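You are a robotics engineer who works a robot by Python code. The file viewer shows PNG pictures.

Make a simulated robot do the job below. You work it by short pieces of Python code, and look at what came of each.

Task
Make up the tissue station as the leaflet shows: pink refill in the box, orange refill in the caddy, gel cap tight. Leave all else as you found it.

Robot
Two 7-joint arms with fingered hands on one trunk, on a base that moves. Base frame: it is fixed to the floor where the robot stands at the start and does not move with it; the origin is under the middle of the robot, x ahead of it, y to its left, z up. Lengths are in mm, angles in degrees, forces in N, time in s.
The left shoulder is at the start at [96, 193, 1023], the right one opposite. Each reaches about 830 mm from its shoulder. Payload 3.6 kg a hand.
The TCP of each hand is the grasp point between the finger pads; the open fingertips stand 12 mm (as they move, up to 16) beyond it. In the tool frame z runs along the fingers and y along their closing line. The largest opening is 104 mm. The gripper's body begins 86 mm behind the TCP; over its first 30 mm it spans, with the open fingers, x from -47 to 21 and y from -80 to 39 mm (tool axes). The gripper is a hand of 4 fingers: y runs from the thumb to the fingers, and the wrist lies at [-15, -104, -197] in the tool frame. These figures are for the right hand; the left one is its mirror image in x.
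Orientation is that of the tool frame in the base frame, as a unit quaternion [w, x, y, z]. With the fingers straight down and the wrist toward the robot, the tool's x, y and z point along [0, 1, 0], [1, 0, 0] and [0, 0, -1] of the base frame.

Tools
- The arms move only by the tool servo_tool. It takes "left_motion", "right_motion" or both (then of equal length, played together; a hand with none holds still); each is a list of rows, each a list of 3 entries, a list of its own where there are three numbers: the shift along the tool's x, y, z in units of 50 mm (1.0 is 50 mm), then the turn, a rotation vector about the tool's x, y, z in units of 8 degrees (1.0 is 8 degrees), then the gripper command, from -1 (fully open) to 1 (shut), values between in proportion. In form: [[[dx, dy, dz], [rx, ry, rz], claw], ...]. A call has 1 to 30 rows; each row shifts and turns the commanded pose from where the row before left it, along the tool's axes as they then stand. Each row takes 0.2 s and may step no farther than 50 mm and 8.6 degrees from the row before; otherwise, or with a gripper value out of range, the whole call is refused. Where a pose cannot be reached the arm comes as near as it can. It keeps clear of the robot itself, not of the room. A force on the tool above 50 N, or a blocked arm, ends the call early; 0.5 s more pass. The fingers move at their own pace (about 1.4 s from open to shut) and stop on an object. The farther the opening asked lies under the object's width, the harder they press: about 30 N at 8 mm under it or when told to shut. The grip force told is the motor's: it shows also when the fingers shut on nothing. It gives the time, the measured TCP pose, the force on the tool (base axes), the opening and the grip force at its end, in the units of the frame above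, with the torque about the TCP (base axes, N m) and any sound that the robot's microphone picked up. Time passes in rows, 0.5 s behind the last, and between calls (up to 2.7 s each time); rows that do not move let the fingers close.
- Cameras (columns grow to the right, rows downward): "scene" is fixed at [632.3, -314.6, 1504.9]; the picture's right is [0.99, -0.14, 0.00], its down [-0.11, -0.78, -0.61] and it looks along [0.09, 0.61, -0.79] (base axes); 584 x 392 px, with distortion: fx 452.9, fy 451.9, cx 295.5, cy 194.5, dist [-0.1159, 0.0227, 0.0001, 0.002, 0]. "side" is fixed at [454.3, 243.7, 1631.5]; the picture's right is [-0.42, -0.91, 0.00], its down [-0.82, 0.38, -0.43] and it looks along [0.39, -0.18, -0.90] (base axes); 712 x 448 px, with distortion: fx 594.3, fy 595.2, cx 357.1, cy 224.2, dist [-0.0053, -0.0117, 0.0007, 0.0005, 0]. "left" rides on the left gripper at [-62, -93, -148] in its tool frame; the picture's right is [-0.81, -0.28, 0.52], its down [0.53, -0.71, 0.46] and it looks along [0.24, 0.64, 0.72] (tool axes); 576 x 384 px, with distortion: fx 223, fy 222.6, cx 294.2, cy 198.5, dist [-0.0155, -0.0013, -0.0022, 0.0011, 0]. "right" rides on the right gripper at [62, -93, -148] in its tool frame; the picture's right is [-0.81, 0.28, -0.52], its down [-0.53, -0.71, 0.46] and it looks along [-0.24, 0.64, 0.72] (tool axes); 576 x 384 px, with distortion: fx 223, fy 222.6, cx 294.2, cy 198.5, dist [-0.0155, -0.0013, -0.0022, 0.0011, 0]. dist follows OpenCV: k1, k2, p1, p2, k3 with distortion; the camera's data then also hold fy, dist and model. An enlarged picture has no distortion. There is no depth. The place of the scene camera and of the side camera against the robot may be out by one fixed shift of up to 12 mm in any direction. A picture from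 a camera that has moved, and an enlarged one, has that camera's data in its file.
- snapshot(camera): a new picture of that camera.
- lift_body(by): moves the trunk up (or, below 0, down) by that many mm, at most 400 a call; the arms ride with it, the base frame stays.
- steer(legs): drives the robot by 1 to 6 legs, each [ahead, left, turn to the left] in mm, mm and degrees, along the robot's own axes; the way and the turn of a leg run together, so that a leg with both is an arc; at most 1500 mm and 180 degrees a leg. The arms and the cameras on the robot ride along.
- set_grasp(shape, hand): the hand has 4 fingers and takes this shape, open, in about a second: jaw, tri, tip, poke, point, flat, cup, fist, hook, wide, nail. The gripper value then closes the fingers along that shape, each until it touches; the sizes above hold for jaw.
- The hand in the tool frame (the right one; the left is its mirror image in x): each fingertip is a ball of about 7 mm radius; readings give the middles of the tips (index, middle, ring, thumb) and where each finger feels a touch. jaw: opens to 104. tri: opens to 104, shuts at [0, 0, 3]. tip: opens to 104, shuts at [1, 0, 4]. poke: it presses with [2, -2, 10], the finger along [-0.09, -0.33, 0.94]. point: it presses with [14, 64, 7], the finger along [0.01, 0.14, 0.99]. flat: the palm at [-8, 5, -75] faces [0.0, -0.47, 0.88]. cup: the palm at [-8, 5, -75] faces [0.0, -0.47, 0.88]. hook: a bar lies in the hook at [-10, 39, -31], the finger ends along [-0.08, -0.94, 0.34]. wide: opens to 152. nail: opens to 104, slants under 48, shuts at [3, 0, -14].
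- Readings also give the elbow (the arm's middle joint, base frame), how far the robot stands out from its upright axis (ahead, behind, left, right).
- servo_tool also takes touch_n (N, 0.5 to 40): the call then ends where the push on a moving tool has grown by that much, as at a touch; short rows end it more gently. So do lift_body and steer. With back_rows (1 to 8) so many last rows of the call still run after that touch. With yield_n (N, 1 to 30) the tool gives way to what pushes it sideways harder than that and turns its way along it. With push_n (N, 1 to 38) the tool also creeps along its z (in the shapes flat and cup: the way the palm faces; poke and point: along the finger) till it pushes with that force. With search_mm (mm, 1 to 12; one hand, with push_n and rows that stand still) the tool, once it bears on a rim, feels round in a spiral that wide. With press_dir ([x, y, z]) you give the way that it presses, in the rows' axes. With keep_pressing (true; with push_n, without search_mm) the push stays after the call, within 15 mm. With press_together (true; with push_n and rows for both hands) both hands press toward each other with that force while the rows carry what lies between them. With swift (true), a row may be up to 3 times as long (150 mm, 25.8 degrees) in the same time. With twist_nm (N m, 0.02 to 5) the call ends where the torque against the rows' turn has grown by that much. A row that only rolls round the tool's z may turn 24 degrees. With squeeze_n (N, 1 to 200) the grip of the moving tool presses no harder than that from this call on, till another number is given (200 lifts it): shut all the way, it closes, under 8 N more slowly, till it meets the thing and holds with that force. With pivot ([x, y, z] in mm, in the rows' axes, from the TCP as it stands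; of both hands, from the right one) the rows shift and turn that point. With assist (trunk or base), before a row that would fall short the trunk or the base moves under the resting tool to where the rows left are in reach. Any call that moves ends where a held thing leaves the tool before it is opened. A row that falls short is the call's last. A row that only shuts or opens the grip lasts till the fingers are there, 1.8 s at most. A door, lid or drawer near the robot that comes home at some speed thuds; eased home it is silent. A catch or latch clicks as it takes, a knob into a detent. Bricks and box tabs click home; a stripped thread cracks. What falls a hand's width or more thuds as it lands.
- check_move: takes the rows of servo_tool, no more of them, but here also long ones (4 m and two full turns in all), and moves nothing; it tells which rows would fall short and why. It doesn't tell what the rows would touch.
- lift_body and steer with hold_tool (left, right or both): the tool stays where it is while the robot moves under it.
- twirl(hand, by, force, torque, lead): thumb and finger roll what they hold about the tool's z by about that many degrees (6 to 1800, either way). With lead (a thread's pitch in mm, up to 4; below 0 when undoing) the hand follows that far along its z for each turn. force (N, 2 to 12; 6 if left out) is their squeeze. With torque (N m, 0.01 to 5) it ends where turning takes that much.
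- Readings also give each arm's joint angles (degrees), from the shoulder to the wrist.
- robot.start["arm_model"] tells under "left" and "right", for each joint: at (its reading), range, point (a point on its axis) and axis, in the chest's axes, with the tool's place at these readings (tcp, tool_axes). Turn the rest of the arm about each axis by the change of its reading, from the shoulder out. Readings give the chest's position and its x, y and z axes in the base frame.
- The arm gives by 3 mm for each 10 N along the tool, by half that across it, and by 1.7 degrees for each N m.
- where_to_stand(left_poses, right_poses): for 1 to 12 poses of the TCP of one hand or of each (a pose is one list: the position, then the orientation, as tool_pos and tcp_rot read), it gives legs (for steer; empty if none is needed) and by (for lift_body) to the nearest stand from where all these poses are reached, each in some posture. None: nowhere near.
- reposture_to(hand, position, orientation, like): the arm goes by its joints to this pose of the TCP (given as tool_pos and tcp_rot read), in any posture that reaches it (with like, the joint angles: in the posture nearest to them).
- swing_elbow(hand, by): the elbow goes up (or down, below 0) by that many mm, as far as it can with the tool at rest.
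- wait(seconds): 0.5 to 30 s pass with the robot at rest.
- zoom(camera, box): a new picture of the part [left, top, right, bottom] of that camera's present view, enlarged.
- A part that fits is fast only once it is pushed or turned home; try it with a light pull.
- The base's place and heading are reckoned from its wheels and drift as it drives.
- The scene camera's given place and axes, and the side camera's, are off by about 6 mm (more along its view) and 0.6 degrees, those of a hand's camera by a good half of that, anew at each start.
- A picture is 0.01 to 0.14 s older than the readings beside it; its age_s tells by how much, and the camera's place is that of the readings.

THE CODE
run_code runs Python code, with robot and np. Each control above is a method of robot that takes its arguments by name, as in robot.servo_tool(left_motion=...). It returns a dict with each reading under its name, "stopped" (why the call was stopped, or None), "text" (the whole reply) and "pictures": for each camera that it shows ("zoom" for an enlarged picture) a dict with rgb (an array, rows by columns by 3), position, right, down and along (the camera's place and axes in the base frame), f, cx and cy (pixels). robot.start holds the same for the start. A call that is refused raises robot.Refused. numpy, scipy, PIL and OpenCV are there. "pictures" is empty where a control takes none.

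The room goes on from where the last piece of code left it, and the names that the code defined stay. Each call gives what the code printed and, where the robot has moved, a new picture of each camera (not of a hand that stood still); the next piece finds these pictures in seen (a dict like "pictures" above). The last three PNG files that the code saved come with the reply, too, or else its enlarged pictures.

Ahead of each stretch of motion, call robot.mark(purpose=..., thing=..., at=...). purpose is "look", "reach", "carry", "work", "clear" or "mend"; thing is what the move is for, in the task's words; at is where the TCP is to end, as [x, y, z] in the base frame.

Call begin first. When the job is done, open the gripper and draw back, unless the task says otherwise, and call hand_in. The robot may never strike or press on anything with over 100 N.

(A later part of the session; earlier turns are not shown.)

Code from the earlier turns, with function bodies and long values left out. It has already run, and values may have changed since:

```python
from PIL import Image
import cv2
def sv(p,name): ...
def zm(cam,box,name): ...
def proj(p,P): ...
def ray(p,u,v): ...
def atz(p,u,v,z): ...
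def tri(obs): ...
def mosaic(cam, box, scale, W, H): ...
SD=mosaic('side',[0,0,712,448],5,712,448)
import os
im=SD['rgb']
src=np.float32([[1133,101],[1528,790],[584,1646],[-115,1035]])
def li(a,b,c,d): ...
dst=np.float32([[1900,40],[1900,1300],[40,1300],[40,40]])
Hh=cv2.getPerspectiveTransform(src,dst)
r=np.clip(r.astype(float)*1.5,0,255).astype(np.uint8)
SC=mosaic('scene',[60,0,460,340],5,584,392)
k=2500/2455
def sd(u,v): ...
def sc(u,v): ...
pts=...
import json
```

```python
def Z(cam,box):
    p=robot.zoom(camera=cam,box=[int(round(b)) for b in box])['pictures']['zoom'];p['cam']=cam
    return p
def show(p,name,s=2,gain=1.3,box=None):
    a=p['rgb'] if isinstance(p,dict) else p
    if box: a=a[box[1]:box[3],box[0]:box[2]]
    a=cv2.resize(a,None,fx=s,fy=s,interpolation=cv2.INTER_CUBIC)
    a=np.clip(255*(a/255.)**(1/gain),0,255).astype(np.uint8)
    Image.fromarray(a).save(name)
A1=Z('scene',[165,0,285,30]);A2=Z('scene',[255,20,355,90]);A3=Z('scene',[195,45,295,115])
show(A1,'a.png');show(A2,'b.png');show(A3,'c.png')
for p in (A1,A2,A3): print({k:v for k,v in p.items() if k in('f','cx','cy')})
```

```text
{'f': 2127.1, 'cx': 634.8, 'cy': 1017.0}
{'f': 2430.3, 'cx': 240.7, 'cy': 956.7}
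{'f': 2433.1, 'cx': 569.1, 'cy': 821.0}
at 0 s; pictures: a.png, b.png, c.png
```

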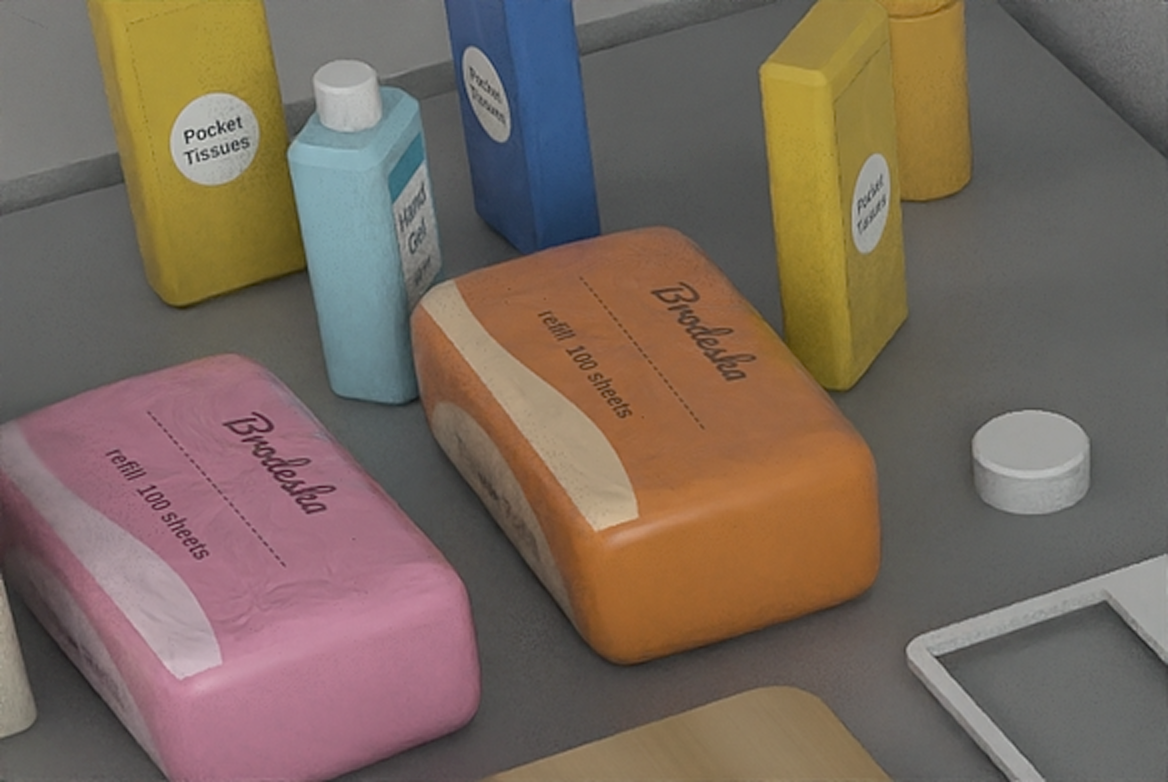

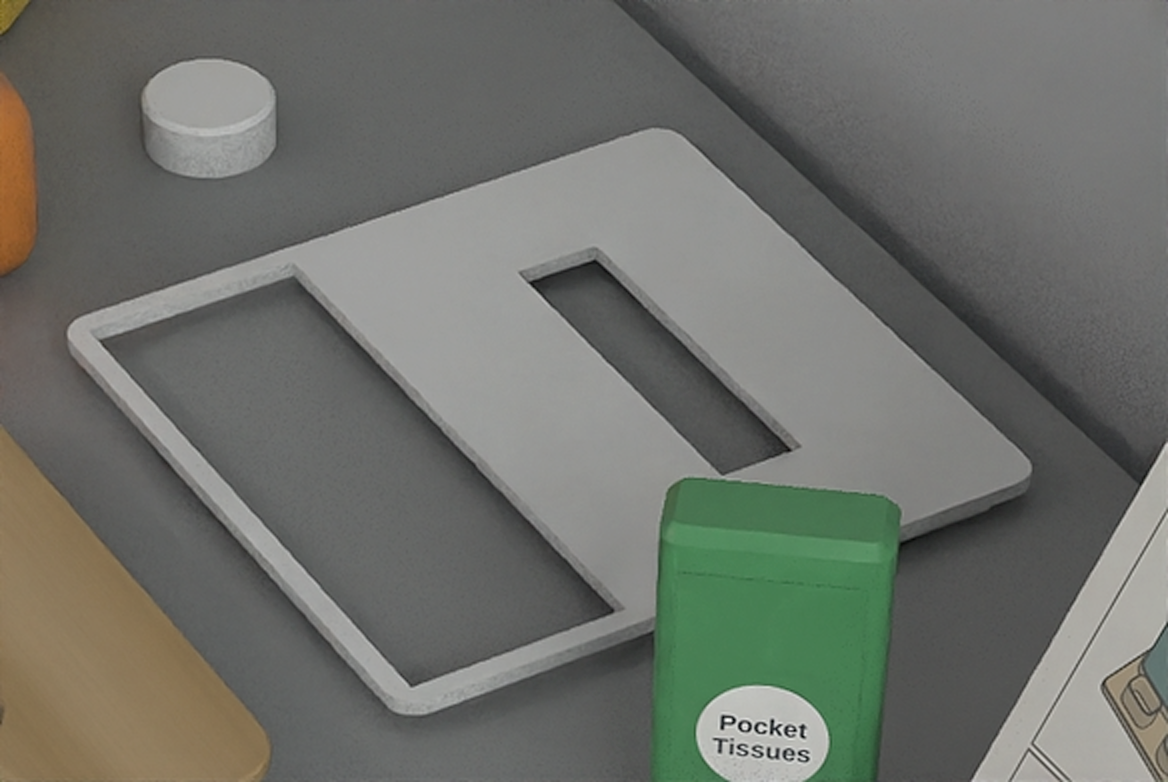

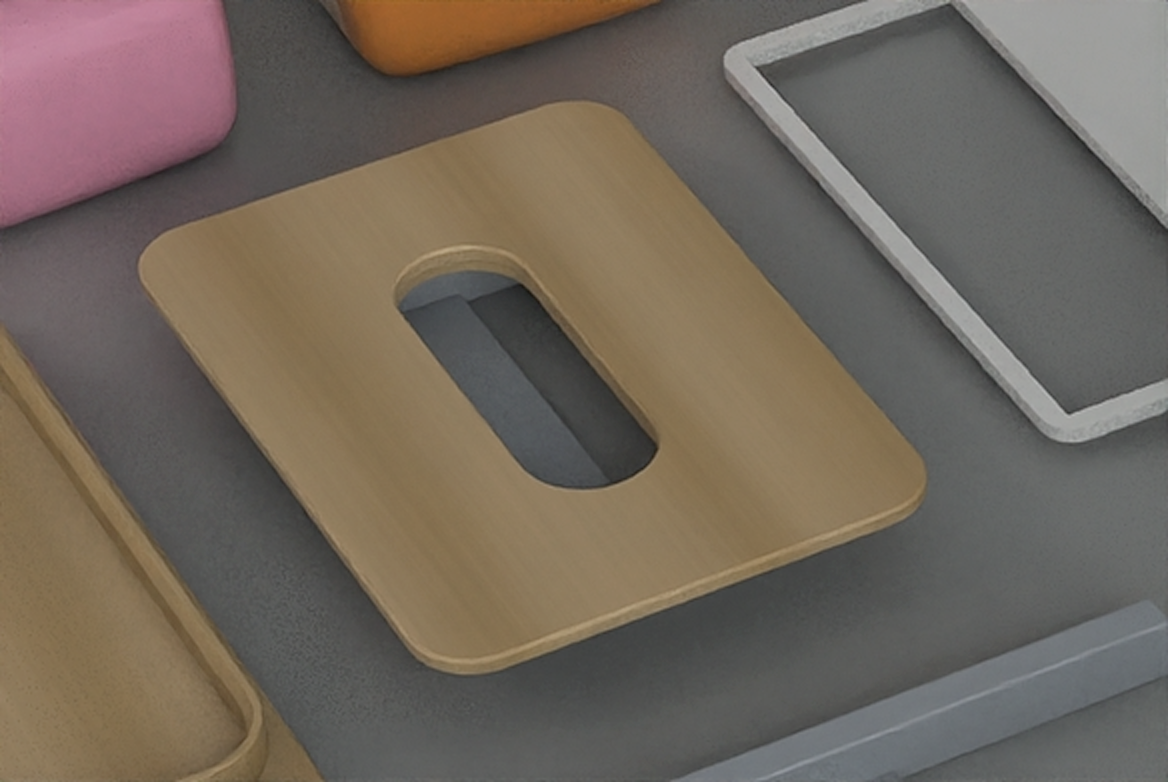

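```python
L1=Z('left',[70,10,310,170]);L2=Z('left',[250,60,420,175]);L3=Z('left',[150,230,340,360])
R1=Z('right',[0,0,240,160]);R2=Z('right',[100,0,240,95])
show(L1,'a.png',2.5);show(L2,'b.png',2.5);show(R1,'c.png',2.5)
for p in (L1,L2,R1): print({k:v for k,v in p.items() if k!='rgb'})
```

```text
{'position': array([ 403.8,   95. , 1061.3]), 'right': array([-0.2752, -0.8105, -0.5171]), 'down': array([-0.7141,  0.5324, -0.4544]), 'along': array([ 0.6436,  0.2443, -0.7253]), 'f': 517.8, 'cx': 538.8, 'cy': 450.2, 'age_s': 0.1, 'cam': 'left'}
{'position': array([ 403.8,   95. , 1061.3]), 'right': array([-0.2752, -0.8105, -0.5171]), 'down': array([-0.7141,  0.5324, -0.4544]), 'along': array([ 0.6436,  0.2443, -0.7253]), 'f': 738.2, 'cx': 152.1, 'cy': 461.7, 'age_s': 0.1, 'cam': 'left'}
{'position': array([ 429. , -127.8, 1112.4]), 'right': array([ 0.2766, -0.8094,  0.518 ]), 'down': array([-0.7139, -0.5339, -0.4531]), 'along': array([ 0.6433, -0.2445, -0.7255]), 'f': 499.8, 'cx': 697.6, 'cy': 468.7, 'age_s': 0.113, 'cam': 'right'}
at 0 s; pictures: a.png, b.png, c.png
```

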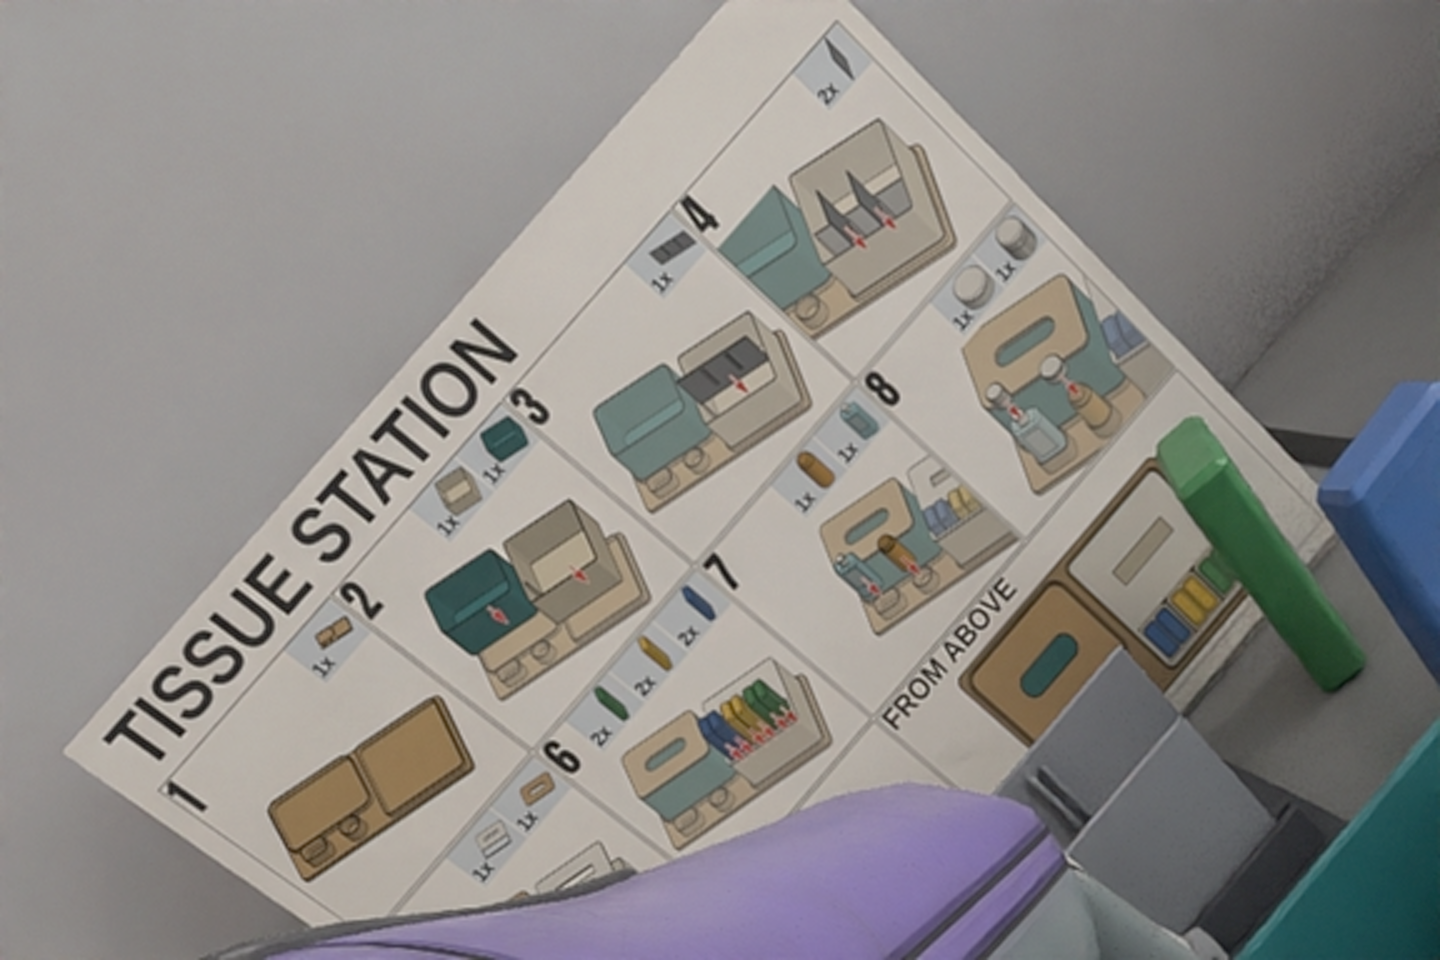

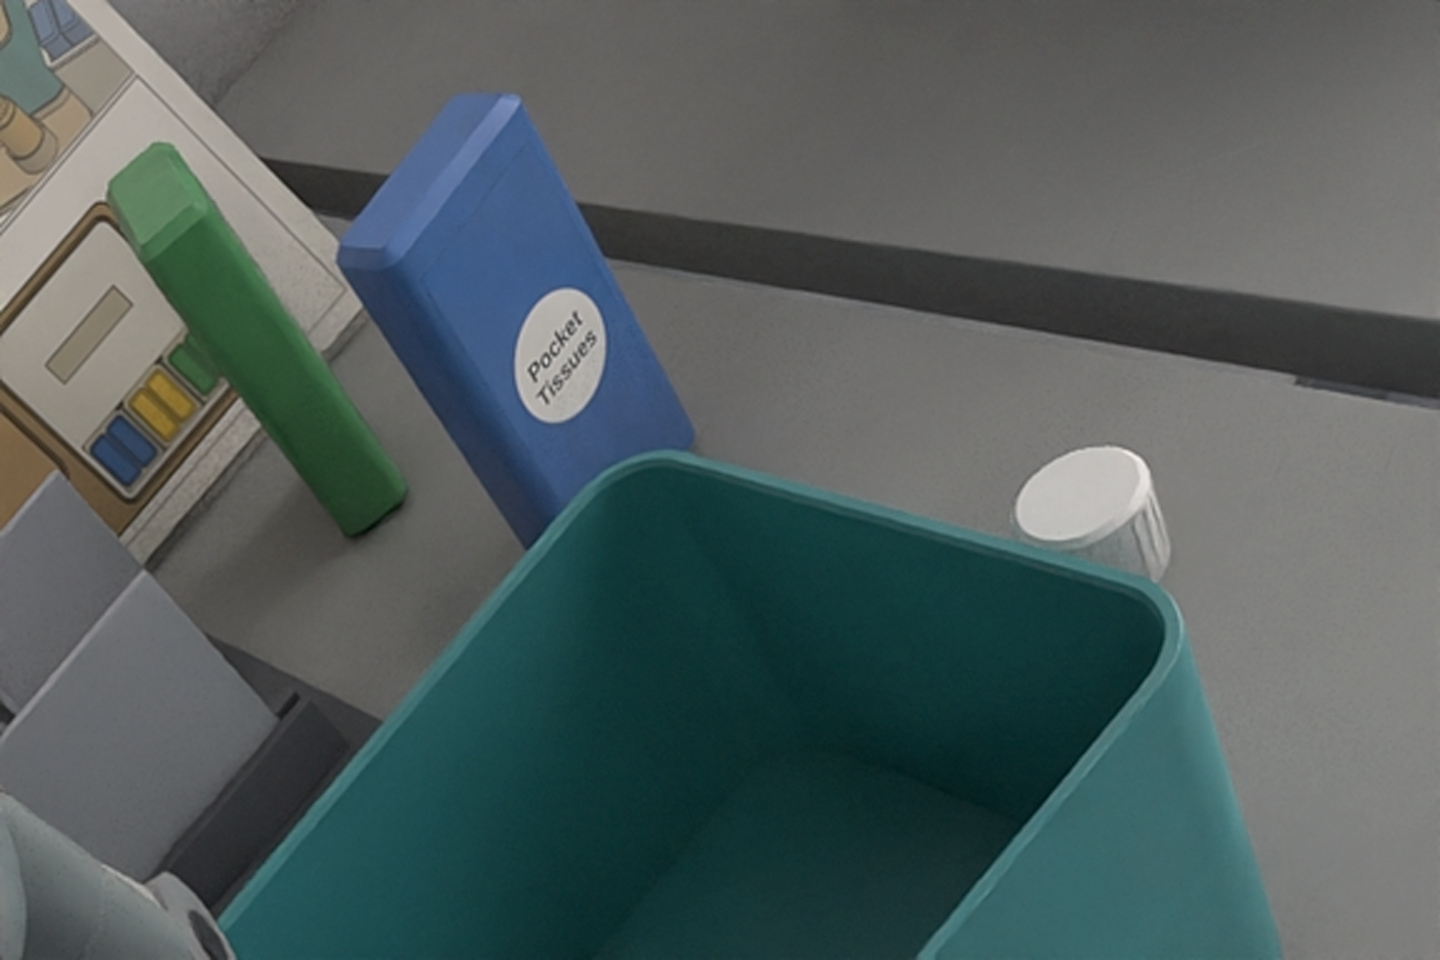

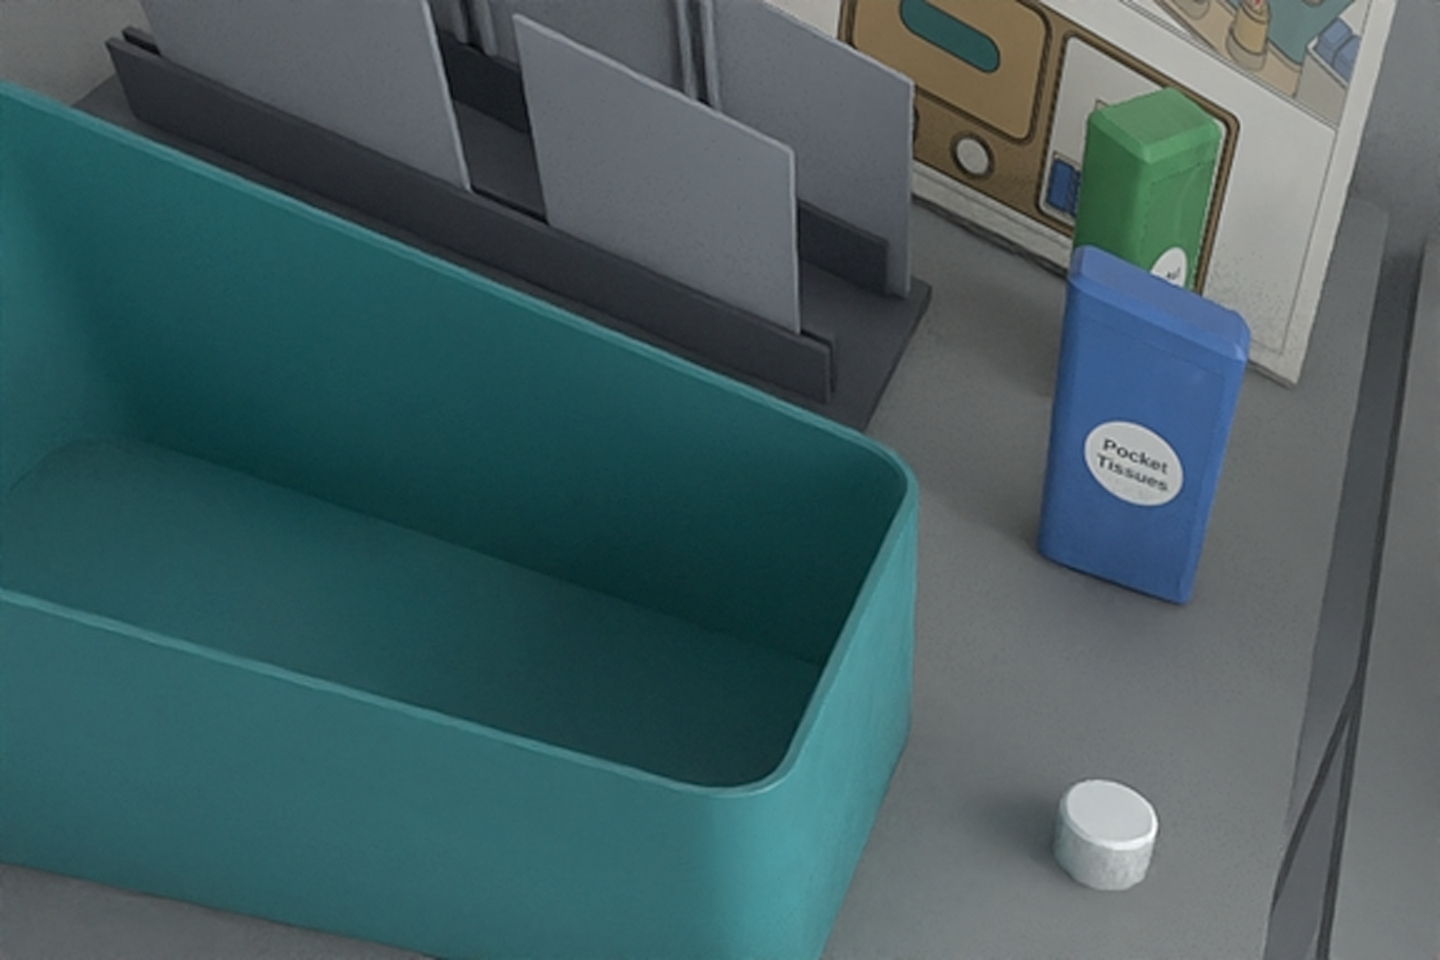

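```python
from scipy.spatial.transform import Rotation as Rot
from scipy.optimize import least_squares
SC['cam']='scene';SD['cam']='side'
def Rc(p):
    M=np.stack([p['right'],p['down'],p['along']],1).astype(float)
    u,_,vt=np.linalg.svd(M);return u@vt
def corr(p,c):
    # c: [dx,dy,dz (cam axes, mm), rx,ry,rz (cam axes, deg)]
    R=Rc(p);q=dict(p)
    q['position']=np.array(p['position'])+R@c[:3]
    R2=R@Rot.from_rotvec(np.radians(c[3:6])).as_matrix()
    q['right'],q['down'],q['along']=R2.T
    return q
def rect(p,O,ex,ey,w,h,res):
    # image of plane O+ex*i*res+ey*j*res
    R=Rc(p);K=np.array([[p['f'],0,p['cx']],[0,p['f'],p['cy']],[0,0,1]])
    Hm=K@R.T@np.stack([ex*res,ey*res,O-np.array(p['position'])],1)
    return cv2.warpPerspective(p['rgb'],Hm,(w,h),flags=cv2.INTER_CUBIC|cv2.WARP_INVERSE_MAP),Hm
SC2=Z('scene',[390,40,560,200]);SC3=Z('scene',[440,90,560,180])
BL=tri(pts['leafBL'])[0];BR=tri(pts['leafBR'])[0]
T4,e=tri([(SD,866,303),(L1,678/2.5,197/2.5)]);print(T4,e)
ex=(BR-BL)/np.linalg.norm(BR-BL);ey=(BL-T4);ey-=ex*(ey@ex);hh=np.linalg.norm(ey);ey/=hh;print(hh,ey)
LO=BL-ey*300;res=0.4;LW,LH=1060,750
ref,Href=rect(SD,LO,ex,ey,LW,LH,res)
def gray(a,s=1.0):
    g=cv2.cvtColor(a,cv2.COLOR_RGB2GRAY).astype(np.float32)
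    return cv2.GaussianBlur(g,(0,0),s)
refg=gray(ref)
mask=np.zeros((LH,LW),np.uint8);mask[60:720,30:1030]=255;mask[cv2.erode((ref.sum(2)>0).astype(np.uint8),np.ones((61,61)))==0]=0;mask[660:,900:]=0
feat=cv2.goodFeaturesToTrack(refg,110,0.02,45,mask=mask,blockSize=15)[:,0].round().astype(int)
def lmatch(p,plane,srch=40,hw=22,thr=0.8):
    a,Hm=rect(p,*plane,LW,LH,res);g=gray(a);out={}
    valid=cv2.warpPerspective(np.ones(p['rgb'].shape[:2],np.uint8),Hm,(LW,LH),flags=cv2.INTER_NEAREST|cv2.WARP_INVERSE_MAP)
    gp=cv2.copyMakeBorder(g,100,100,100,100,cv2.BORDER_REPLICATE);vp=cv2.copyMakeBorder(valid,100,100,100,100,cv2.BORDER_CONSTANT)
    for i,(x,y) in enumerate(feat):
        t=refg[y-hw:y+hw+1,x-hw:x+hw+1]
        s=gp[y+100-hw-srch:y+100+hw+srch+1,x+100-hw-srch:x+100+hw+srch+1]
        m=cv2.matchTemplate(s,t,cv2.TM_CCOEFF_NORMED);_,mx,_,(a_,b_)=cv2.minMaxLoc(m)
        if mx<thr or min(a_,b_)==0 or max(a_,b_)==2*srch: continue
        dx=a_-srch+0.5*(m[b_,a_-1]-m[b_,a_+1])/(m[b_,a_-1]-2*mx+m[b_,a_+1]);dy=b_-srch+0.5*(m[b_-1,a_]-m[b_+1,a_])/(m[b_-1,a_]-2*mx+m[b_+1,a_])
        xi,yi=int(x+dx)+100,int(y+dy)+100
        if vp[yi-hw:yi+hw,xi-hw:xi+hw].min()==0: continue
        q=Hm@[x+dx,y+dy,1];out[i]=(q[:2]/q[2],(dx,dy))
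    if len(out)>=8:
        ks=list(out);Hq,inl=cv2.findHomography(feat[ks].astype(float),np.array([feat[k]+out[k][1] for k in ks]),cv2.RANSAC,2.0)
        out={k:out[k] for k,o in zip(ks,inl[:,0]) if o}
    return out
LM=[]
for p in (SC,SC2,SC3,L1,R1,R2):
    m=lmatch(p,(LO,ex,ey));LM.append((p,m));d=np.array([v[1] for v in m.values()]);print(p['cam'],len(m),d.mean(0)*res if len(m) else 0,d.std(0)*res if len(m) else 0)
```

```text
[1064.79172587  239.02943663  993.81740972] [0.7877068427804074, 0.7877068427804017]
271.3150441864414 [-0.47398023 -0.19255381 -0.85922394]
scene 51 [-2.500913   3.1586163] [0.08571354 1.0400628 ]
scene 56 [-2.7715585  3.43344  ] [0.15384023 0.8567924 ]
scene 19 [-2.4687202  3.930664 ] [0.11515357 0.38091698]
left 54 [-2.3255317   0.26146224] [0.8138611 0.325367 ]
right 5 [ 3.5709445 -2.7416272] [0.6414456  0.22653817]
right 3 [ 4.071512 -2.631254] [0.18317679 0.10756906]
at 0 s; pictures: 102_zoom.png, 103_zoom.png
```

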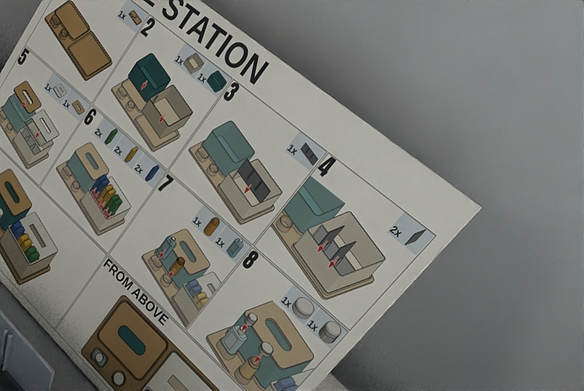

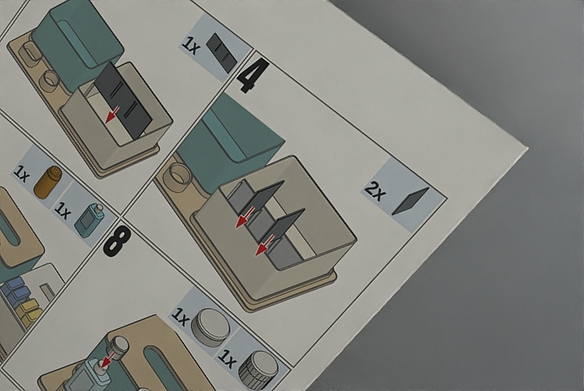

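```python
from scipy.spatial import ConvexHull
from scipy.ndimage import map_coordinates,gaussian_filter1d
def rr(L,W,r,z,c=(0,0),n=8):
    P=[]
    for k,(sx,sy) in enumerate([(1,1),(-1,1),(-1,-1),(1,-1)]):
        a=np.radians(np.linspace(90*k,90*k+90,n))
        P.append(np.stack([c[0]+sx*(L/2-r)+r*np.cos(a),c[1]+sy*(W/2-r)+r*np.sin(a),np.full(n,z)],1))
    return np.concatenate(P)
def Rz(a): return Rot.from_euler('z',a,degrees=True).as_matrix()
def place(P,x,y,z,yaw,rx=0,ry=0): return np.asarray(P,float)@(Rz(yaw)@Rot.from_rotvec(np.radians([rx,ry,0])).as_matrix()).T+[x,y,z]
def curve2d(p,c):
    kind,P=c[0],c[1];q=proj(p,P)
    if kind=='hull': q=q[ConvexHull(q).vertices]
    if kind!='line': q=np.vstack([q,q[:1]])
    return q
def pdist(X,q):
    a=q[:-1];d=q[1:]-a;l2=(d**2).sum(1)+1e-12
    w=X[:,None]-a[None];t=np.clip((w*d).sum(2)/l2,0,1);e=w-t[...,None]*d
    D=np.linalg.norm(e,axis=2);j=D.argmin(1);i=np.arange(len(X))
    return D[i,j]*np.sign(e[i,j,0]*d[j,1]-e[i,j,1]*d[j,0])
def resamp(q,step):
    s=np.r_[0,np.cumsum(np.linalg.norm(np.diff(q,axis=0),axis=1))];t=np.arange(step/2,s[-1],step)
    f=lambda t:np.stack([np.interp(t,s,q[:,0]),np.interp(t,s,q[:,1])],1)
    X=f(t);T=f(t+.5)-f(t-.5);T/=np.linalg.norm(T,axis=1)[:,None]+1e-9
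    return X,T
def lab(p):
    if '_lab' not in p: p['_lab']=cv2.GaussianBlur(cv2.cvtColor(p['rgb'],cv2.COLOR_RGB2LAB).astype(np.float32),(0,0),0.7)*np.float32([1,2,2])
    return p['_lab']
def edges(p,q,srch,step=10,thr=1.5,excl=()):
    X,T=resamp(q,step);N=np.stack([T[:,1],-T[:,0]],1);h,w=p['rgb'].shape[:2]
    ok=(X[:,0]>srch+4)&(X[:,1]>srch+4)&(X[:,0]<w-srch-5)&(X[:,1]<h-srch-5)
    for b in excl: ok&=~((X[:,0]>b[0])&(X[:,0]<b[2])&(X[:,1]>b[1])&(X[:,1]<b[3]))
    X,T,N=X[ok],T[ok],N[ok]
    if len(X)==0: return np.zeros((0,2))
    s=np.arange(-srch-1,srch+1.01,0.5);Lb=lab(p);pr=0
    for o in(-2,-1,0,1,2):
        G=X[:,None]+N[:,None]*s[None,:,None]+T[:,None]*o
        pr=pr+np.stack([map_coordinates(Lb[...,k],[G[...,1],G[...,0]],order=1) for k in range(3)],-1)/5
    g=np.linalg.norm(gaussian_filter1d(pr,1.2,axis=1,order=1,mode='nearest'),axis=2)*2
    gw=g*np.exp(-0.5*(s/(srch*0.9))**2);pk=(g>=np.roll(g,1,1))&(g>=np.roll(g,-1,1));pk[:,:2]=0;pk[:,-2:]=0
    j=(gw*pk).argmax(1);i=np.arange(len(X));ok=(g[i,j]>thr)&pk[i,j]
    jj=np.clip(j,1,len(s)-2);dd=0.5*(g[i,jj-1]-g[i,jj+1])/(g[i,jj-1]-2*g[i,jj]+g[i,jj+1]-1e-9)
    return (X+N*(s[j]+0.5*np.clip(dd,-1,1))[:,None])[ok]
def overlay(p,curves,name,s=1,box=None,ptsl=(),gain=1.3):
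    a=p['rgb'];x0=y0=0
    if box is not None:
        box=[int(max(0,b)) for b in box];a=a[box[1]:box[3],box[0]:box[2]];x0,y0=box[:2]
    a=cv2.resize(a,None,fx=s,fy=s,interpolation=cv2.INTER_CUBIC);a=np.clip(255*(a/255.)**(1/gain),0,255).astype(np.uint8).copy()
    tf=lambda q:((q-[x0,y0]+.5)*s-.5)
    for c in curves:
        q=tf(curve2d(p,c));cv2.polylines(a,[(np.clip(q,-2e4,2e4)*16).astype(np.int32)],False,(255,0,0),1,cv2.LINE_AA,4)
    for X in ptsl:
        for x in tf(np.array(X).reshape(-1,2)): cv2.circle(a,(int(x[0]*16),int(x[1]*16)),24,(255,255,0),-1,cv2.LINE_AA,4)
    if name: Image.fromarray(a).save(name)
    return a
def fit(model,x0,free,pics,srch=(12,6,3),prior=None,step=10,thr=1.5,verbose=True):
    # model(dict)->list of (kind,P[,cams]); pics: list of corrected pictures (with optional 'excl')
    x=dict(x0);prior=prior or {}
    for s in srch:
        E=[]
        for p in pics:
            for ci,c in enumerate(model(x)):
                if len(c)>2 and p['cam'] not in c[2]: continue
                X=edges(p,curve2d(p,c),s,step,thr,p.get('excl',()))
                if len(X): E.append((p,ci,X))
        def f(v):
            y=dict(x);y.update(zip(free,v));cs=model(y)
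            return np.concatenate([pdist(X,curve2d(p,cs[ci])) for p,ci,X in E]+[np.array([(y[k]-x0[k])/sg for k,sg in prior.items()])])
        r=least_squares(f,[x[k] for k in free],loss='cauchy',f_scale=max(0.7,s/6),diff_step=None)
        x.update(zip(free,r.x))
    if verbose:
        sg=np.sqrt(np.diag(np.linalg.pinv(r.jac.T@r.jac)))
        print({k:(round(float(x[k]),2),round(float(q),2)) for k,q in zip(free,sg)},'n',len(r.fun),'inl',(abs(r.fun)<1).mean().round(2))
    return x,E
# rough teal box
for n,o in {'BL':[sc(1003,925),sd(1523,1080)],'BR':[sc(1226,1235),sd(1940,645)],'FR':[sc(935,1387),sd(2265,922)]}.items(): print(n,tri(o))
def m_box(x): return [('hull',place(np.vstack([rr(x['L'],x['W'],x['r'],0),rr(x['L'],x['W'],x['r'],x['H'])]),x['x'],x['y'],x['z'],x['yaw'],x.get('rx',0),x.get('ry',0)))]
bx=dict(x=628,y=98,z=759,yaw=19,L=135,W=180,r=15,H=90)
SC['excl']=[(0,380,810,1020)];SD['excl']=[(1780,1860,2300,2300)]
bx,E=fit(m_box,bx,['x','y','yaw','L','W','H','z'],[SC,SD],srch=(30,20,10))
overlay(SC,m_box(bx),'a.png',1.5,(680,880,1300,1540));overlay(SD,m_box(bx),'b.png',1,(1500,1300,2400,2240))
```

```text
BL (array([635.38534054, 225.92090633, 848.86911935]), [3.944579307218465, 3.9445793072184157])
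BR (array([701.39036743,  68.82491327, 849.7660254 ]), [2.0878456550897875, 2.087845655089995])
FR (array([592.02028141,  23.65239779, 847.65536679]), [1.0206151179131977, 1.0206151179132745])
{'x': (628.02, 0.15), 'y': (104.76, 0.14), 'yaw': (21.45, 0.06), 'L': (133.32, 0.28), 'W': (199.96, 0.47), 'H': (75.24, 1.81), 'z': (744.33, 1.15)} n 192 inl 0.31
at 0 s; pictures: a.png, b.png
```

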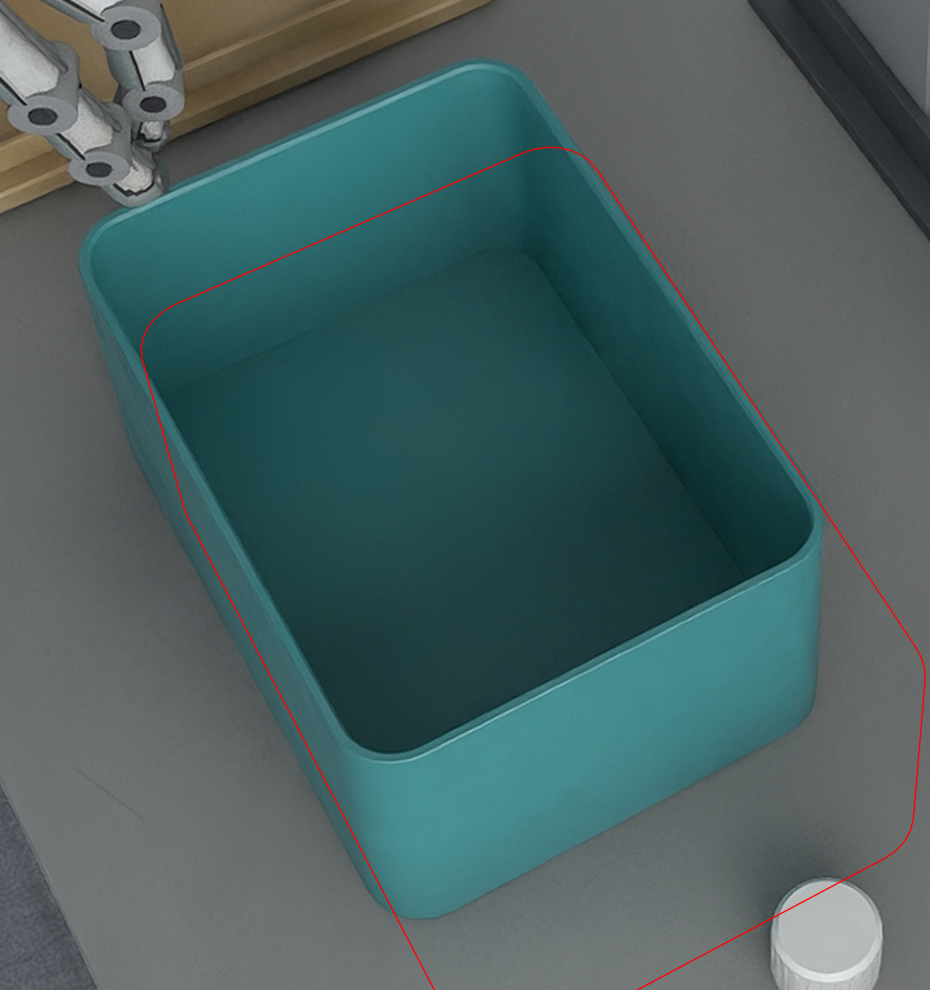

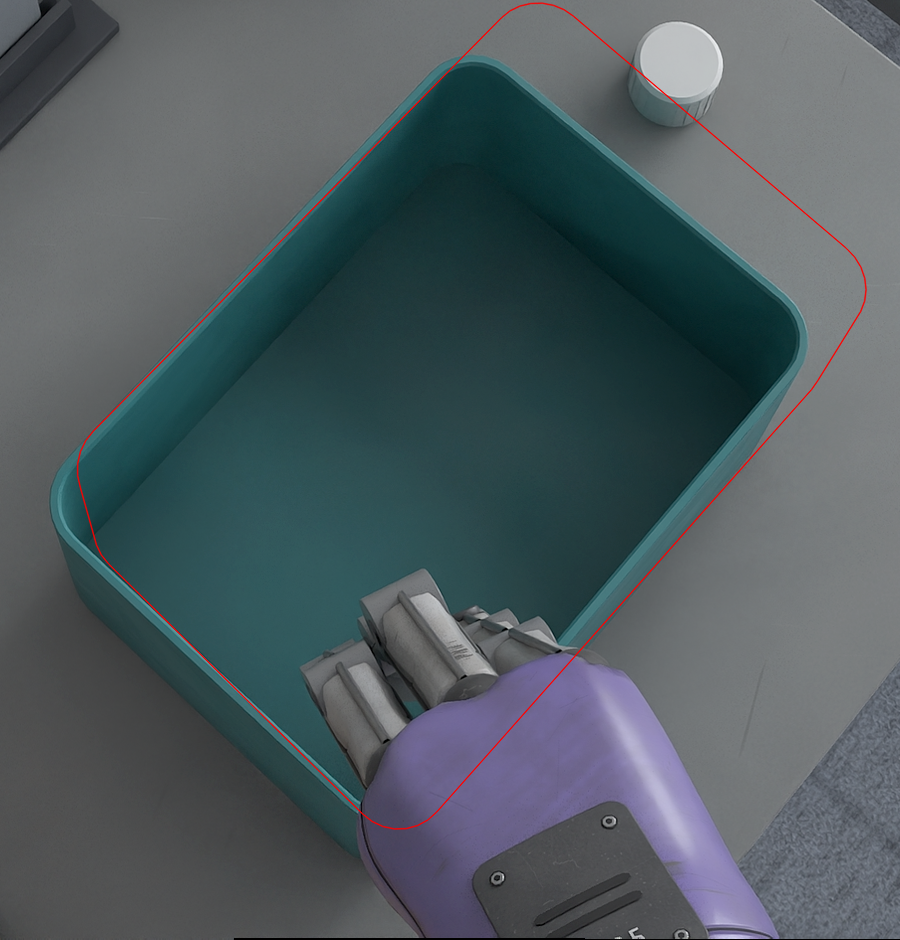

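```python
def l1(u,v): return (L1,(u+.5)/2.5-.5,(v+.5)/2.5-.5)
def l2(u,v): return (L2,(u+.5)/2.5-.5,(v+.5)/2.5-.5)
def r1(u,v): return (R1,(u+.5)/2.5-.5,(v+.5)/2.5-.5)
pts['cap']+=[l2(1078,492),r1(1108,812)]
pts['longTR']+=[r1(912,80),l1(1120,648),l2(58,472)]
pts['s2TR']+=[r1(791,149),l1(1182,716),l2(146,571)]
pts['s2TL']+=[r1(517,16)]
pts['leafBR']+=[r1(1299,383)]
hq=lambda Hm,x:(Hm@[x[0],x[1],1])[:2]/(Hm@[x[0],x[1],1])[2]
featSD=np.array([hq(Href,f) for f in feat])
cams=['scene','side','left','right']
def planeXYZ(cSD,pl):
    # leaflet features: side rays cut with plane
    n=np.cross(ex,ey)+ex*pl[0]/100+ey*pl[1]/100;n/=np.linalg.norm(n);O=LO+ex*210+ey*150+n*pl[2]
    D=cSD['along']+np.outer((featSD[:,0]-SD['cx'])/SD['f'],cSD['right'])+np.outer((featSD[:,1]-SD['cy'])/SD['f'],cSD['down'])
    return cSD['position']+D*(((O-cSD['position'])@n)/(D@n))[:,None]
names=list(pts)
def unpack(v):
    C={c:v[6*i:6*i+6] for i,c in enumerate(cams)};sh=v[24:27];return C,sh,v[27:30],v[30:30+3*len(names)].reshape(-1,3)
def cc(p,C,sh):
    q=corr(p,C[p['cam']])
    if p['cam'] in('scene','side'): q['position']=q['position']+sh
    return q
def base_res(v):
    C,sh,pl,X=unpack(v);r=[]
    F=planeXYZ(cc(SD,C,sh),pl)
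    for p,m in LM:
        ks=list(m);r.append(((proj(cc(p,C,sh),F[ks])-np.array([m[k][0] for k in ks]))/0.5).ravel())
    for n,x in zip(names,X):
        for p,u,w in pts[n]: r.append((proj(cc(p,C,sh),x)-[u,w])/(1.5 if p['cam'] in('scene','side') else 0.8))
    for c in cams:
        k=1 if c in('scene','side') else 0.55
        r.append(C[c]/(k*np.array([3.5,3.5,5,.35,.35,.35])))
    r.append(sh/6)
    zz=dict(zip(names,X[:,2]))
    r.append(np.array([zz['rackFL']-zz['rackFR'],zz['leafBL']-zz['leafBR'],zz['longTL']-zz['longTR'],zz['s1TL']-zz['s2TR'],zz['H1']-zz['H2']])/0.5)
    return np.concatenate(r)
v0=np.r_[np.zeros(30),np.concatenate([tri(pts[n])[0] for n in names])]
r=least_squares(base_res,v0,loss='soft_l1');v1=r.x;C,sh,pl,X=unpack(v1)
print({c:C[c].round(2) for c in cams},sh.round(1),np.std(r.fun));print(dict(zip(names,X.round(1).tolist())))
cS,cD,cL2,cR1,cL3=[cc(p,C,sh) for p in (SC,SD,L2,R1,L3)]
bx=dict(x=616,y=125,z=759,yaw=22,L=135,W=180,r=15,H=90)
bx,E=fit(m_box,bx,['x','y','yaw','L','W','H','z','r'],[cS,cD,cR1,cL2],srch=(25,12,6,3))
overlay(cS,m_box(bx),'a.png',1,(680,880,1300,1540));overlay(cR1,m_box(bx),'b.png',1.5)
```

```text
{'scene': array([ 5.68, -1.38,  0.13, -0.07, -0.09, -0.47]), 'side': array([ 1.09,  2.35,  0.97,  0.14, -0.07,  0.14]), 'left': array([ 0.03,  0.06, -0.36,  0.29,  0.06,  0.01]), 'right': array([ 0.03,  0.15, -0.36, -0.09, -0.35,  0.08])} [ 4.6  1.  -1.6] 0.3886964674166302
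{'rackFL': [724.0, 313.0, 761.5], 'rackFR': [792.7, 148.2, 761.5], 'leafBL': [821.4, 477.1, 760.9], 'leafBR': [984.5, 88.2, 760.9], 'longTL': [803.0, 341.9, 836.5], 'longTR': [869.1, 184.9, 836.5], 's1TL': [743.9, 301.4, 836.9], 's1TR': [767.6, 244.8, 836.3], 's2TL': [777.3, 228.3, 836.3], 's2TR': [800.6, 171.7, 837.0], 'cap': [702.3, -1.2, 779.3], 'H1': [665.5, 356.4, 771.5], 'H2': [761.8, 545.1, 771.4]}
{'x': (621.09, 0.04), 'y': (127.38, 0.04), 'yaw': (22.79, 0.04), 'L': (130.28, 0.1), 'W': (178.29, 0.12), 'H': (90.33, 0.35), 'z': (754.26, 0.26), 'r': (14.01, 0.32)} n 462 inl 0.71
at 0 s; pictures: a.png, b.png
```

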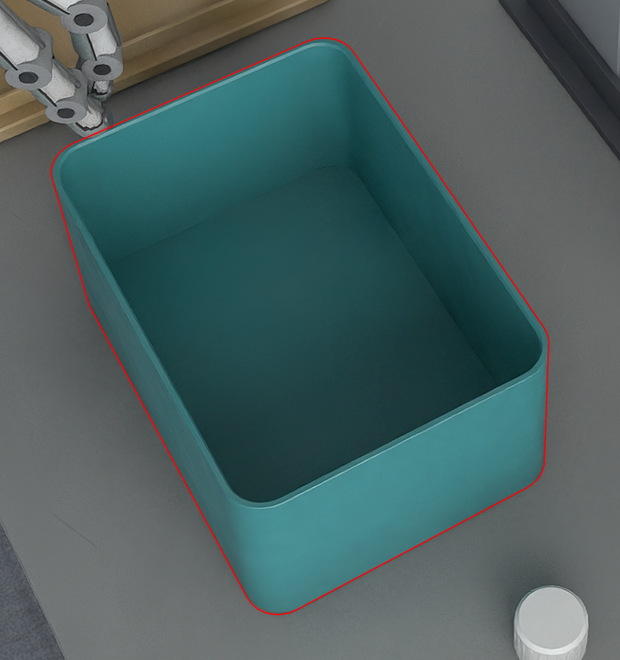

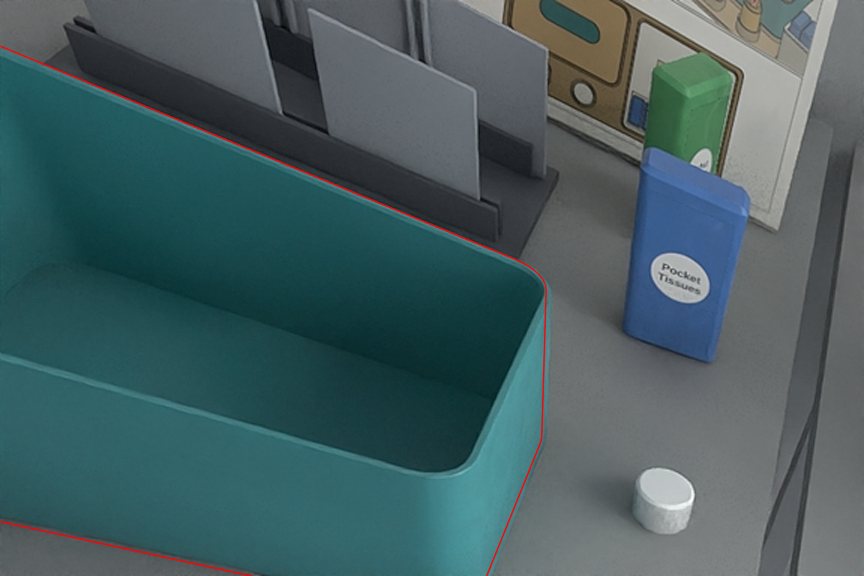

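```python
F=planeXYZ(cD,pl);n_=np.linalg.svd(F-F.mean(0))[2][2]
ex2=ex-n_*(ex@n_);ex2/=np.linalg.norm(ex2);ey2=ey-n_*(ey@n_)-ex2*(ey@ex2);ey2/=np.linalg.norm(ey2)
LO2=(F-np.outer(feat[:,0]*res,ex2)-np.outer(feat[:,1]*res,ey2)).mean(0)
a,_=rect(cD,LO2+ex2*235+ey2*213,ex2,ey2,1500,850,0.1);show(a,'a.png',1,1.8)
YAW=22.8
U=Rz(YAW)[:,0];V=Rz(YAW)[:,1]
def T2W(u,v,z): return U*u+V*v+np.array([0,0,z])
def W2T(P): P=np.array(P);return np.stack([P@U,P@V,P[...,2]],-1)
def ortho(p,z,u0,u1,v0,v1,rs,name=None,grid=50,gain=1.3):
    a,_=rect(p,T2W(u1,v1,z),-V,-U,int((v1-v0)/rs),int((u1-u0)/rs),rs)
    a=np.clip(255*(a/255.)**(1/gain),0,255).astype(np.uint8).copy()
    for u in range(int(np.ceil(u0/grid)*grid),int(u1),grid):
        y=int(round((u1-u)/rs));cv2.putText(a,str(u),(14,y+4),0,0.4,(255,255,0),1);cv2.line(a,(0,y),(12,y),(255,255,0))
        for v in range(int(np.ceil(v0/grid)*grid),int(v1),grid):
            x=int(round((v1-v)/rs));cv2.drawMarker(a,(x,y),(255,255,0),0,7)
            cv2.putText(a,str(v),(x-12,12),0,0.4,(255,255,0),1)
    if name: Image.fromarray(a).save(name)
    return a
ortho(cS,756,480,1130,-350,800,0.6,'b.png')
print(W2T([621,127,755]))
```

```text
[ 621.69149662 -123.57055894  755.        ]
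at 0 s; pictures: a.png, b.png
```

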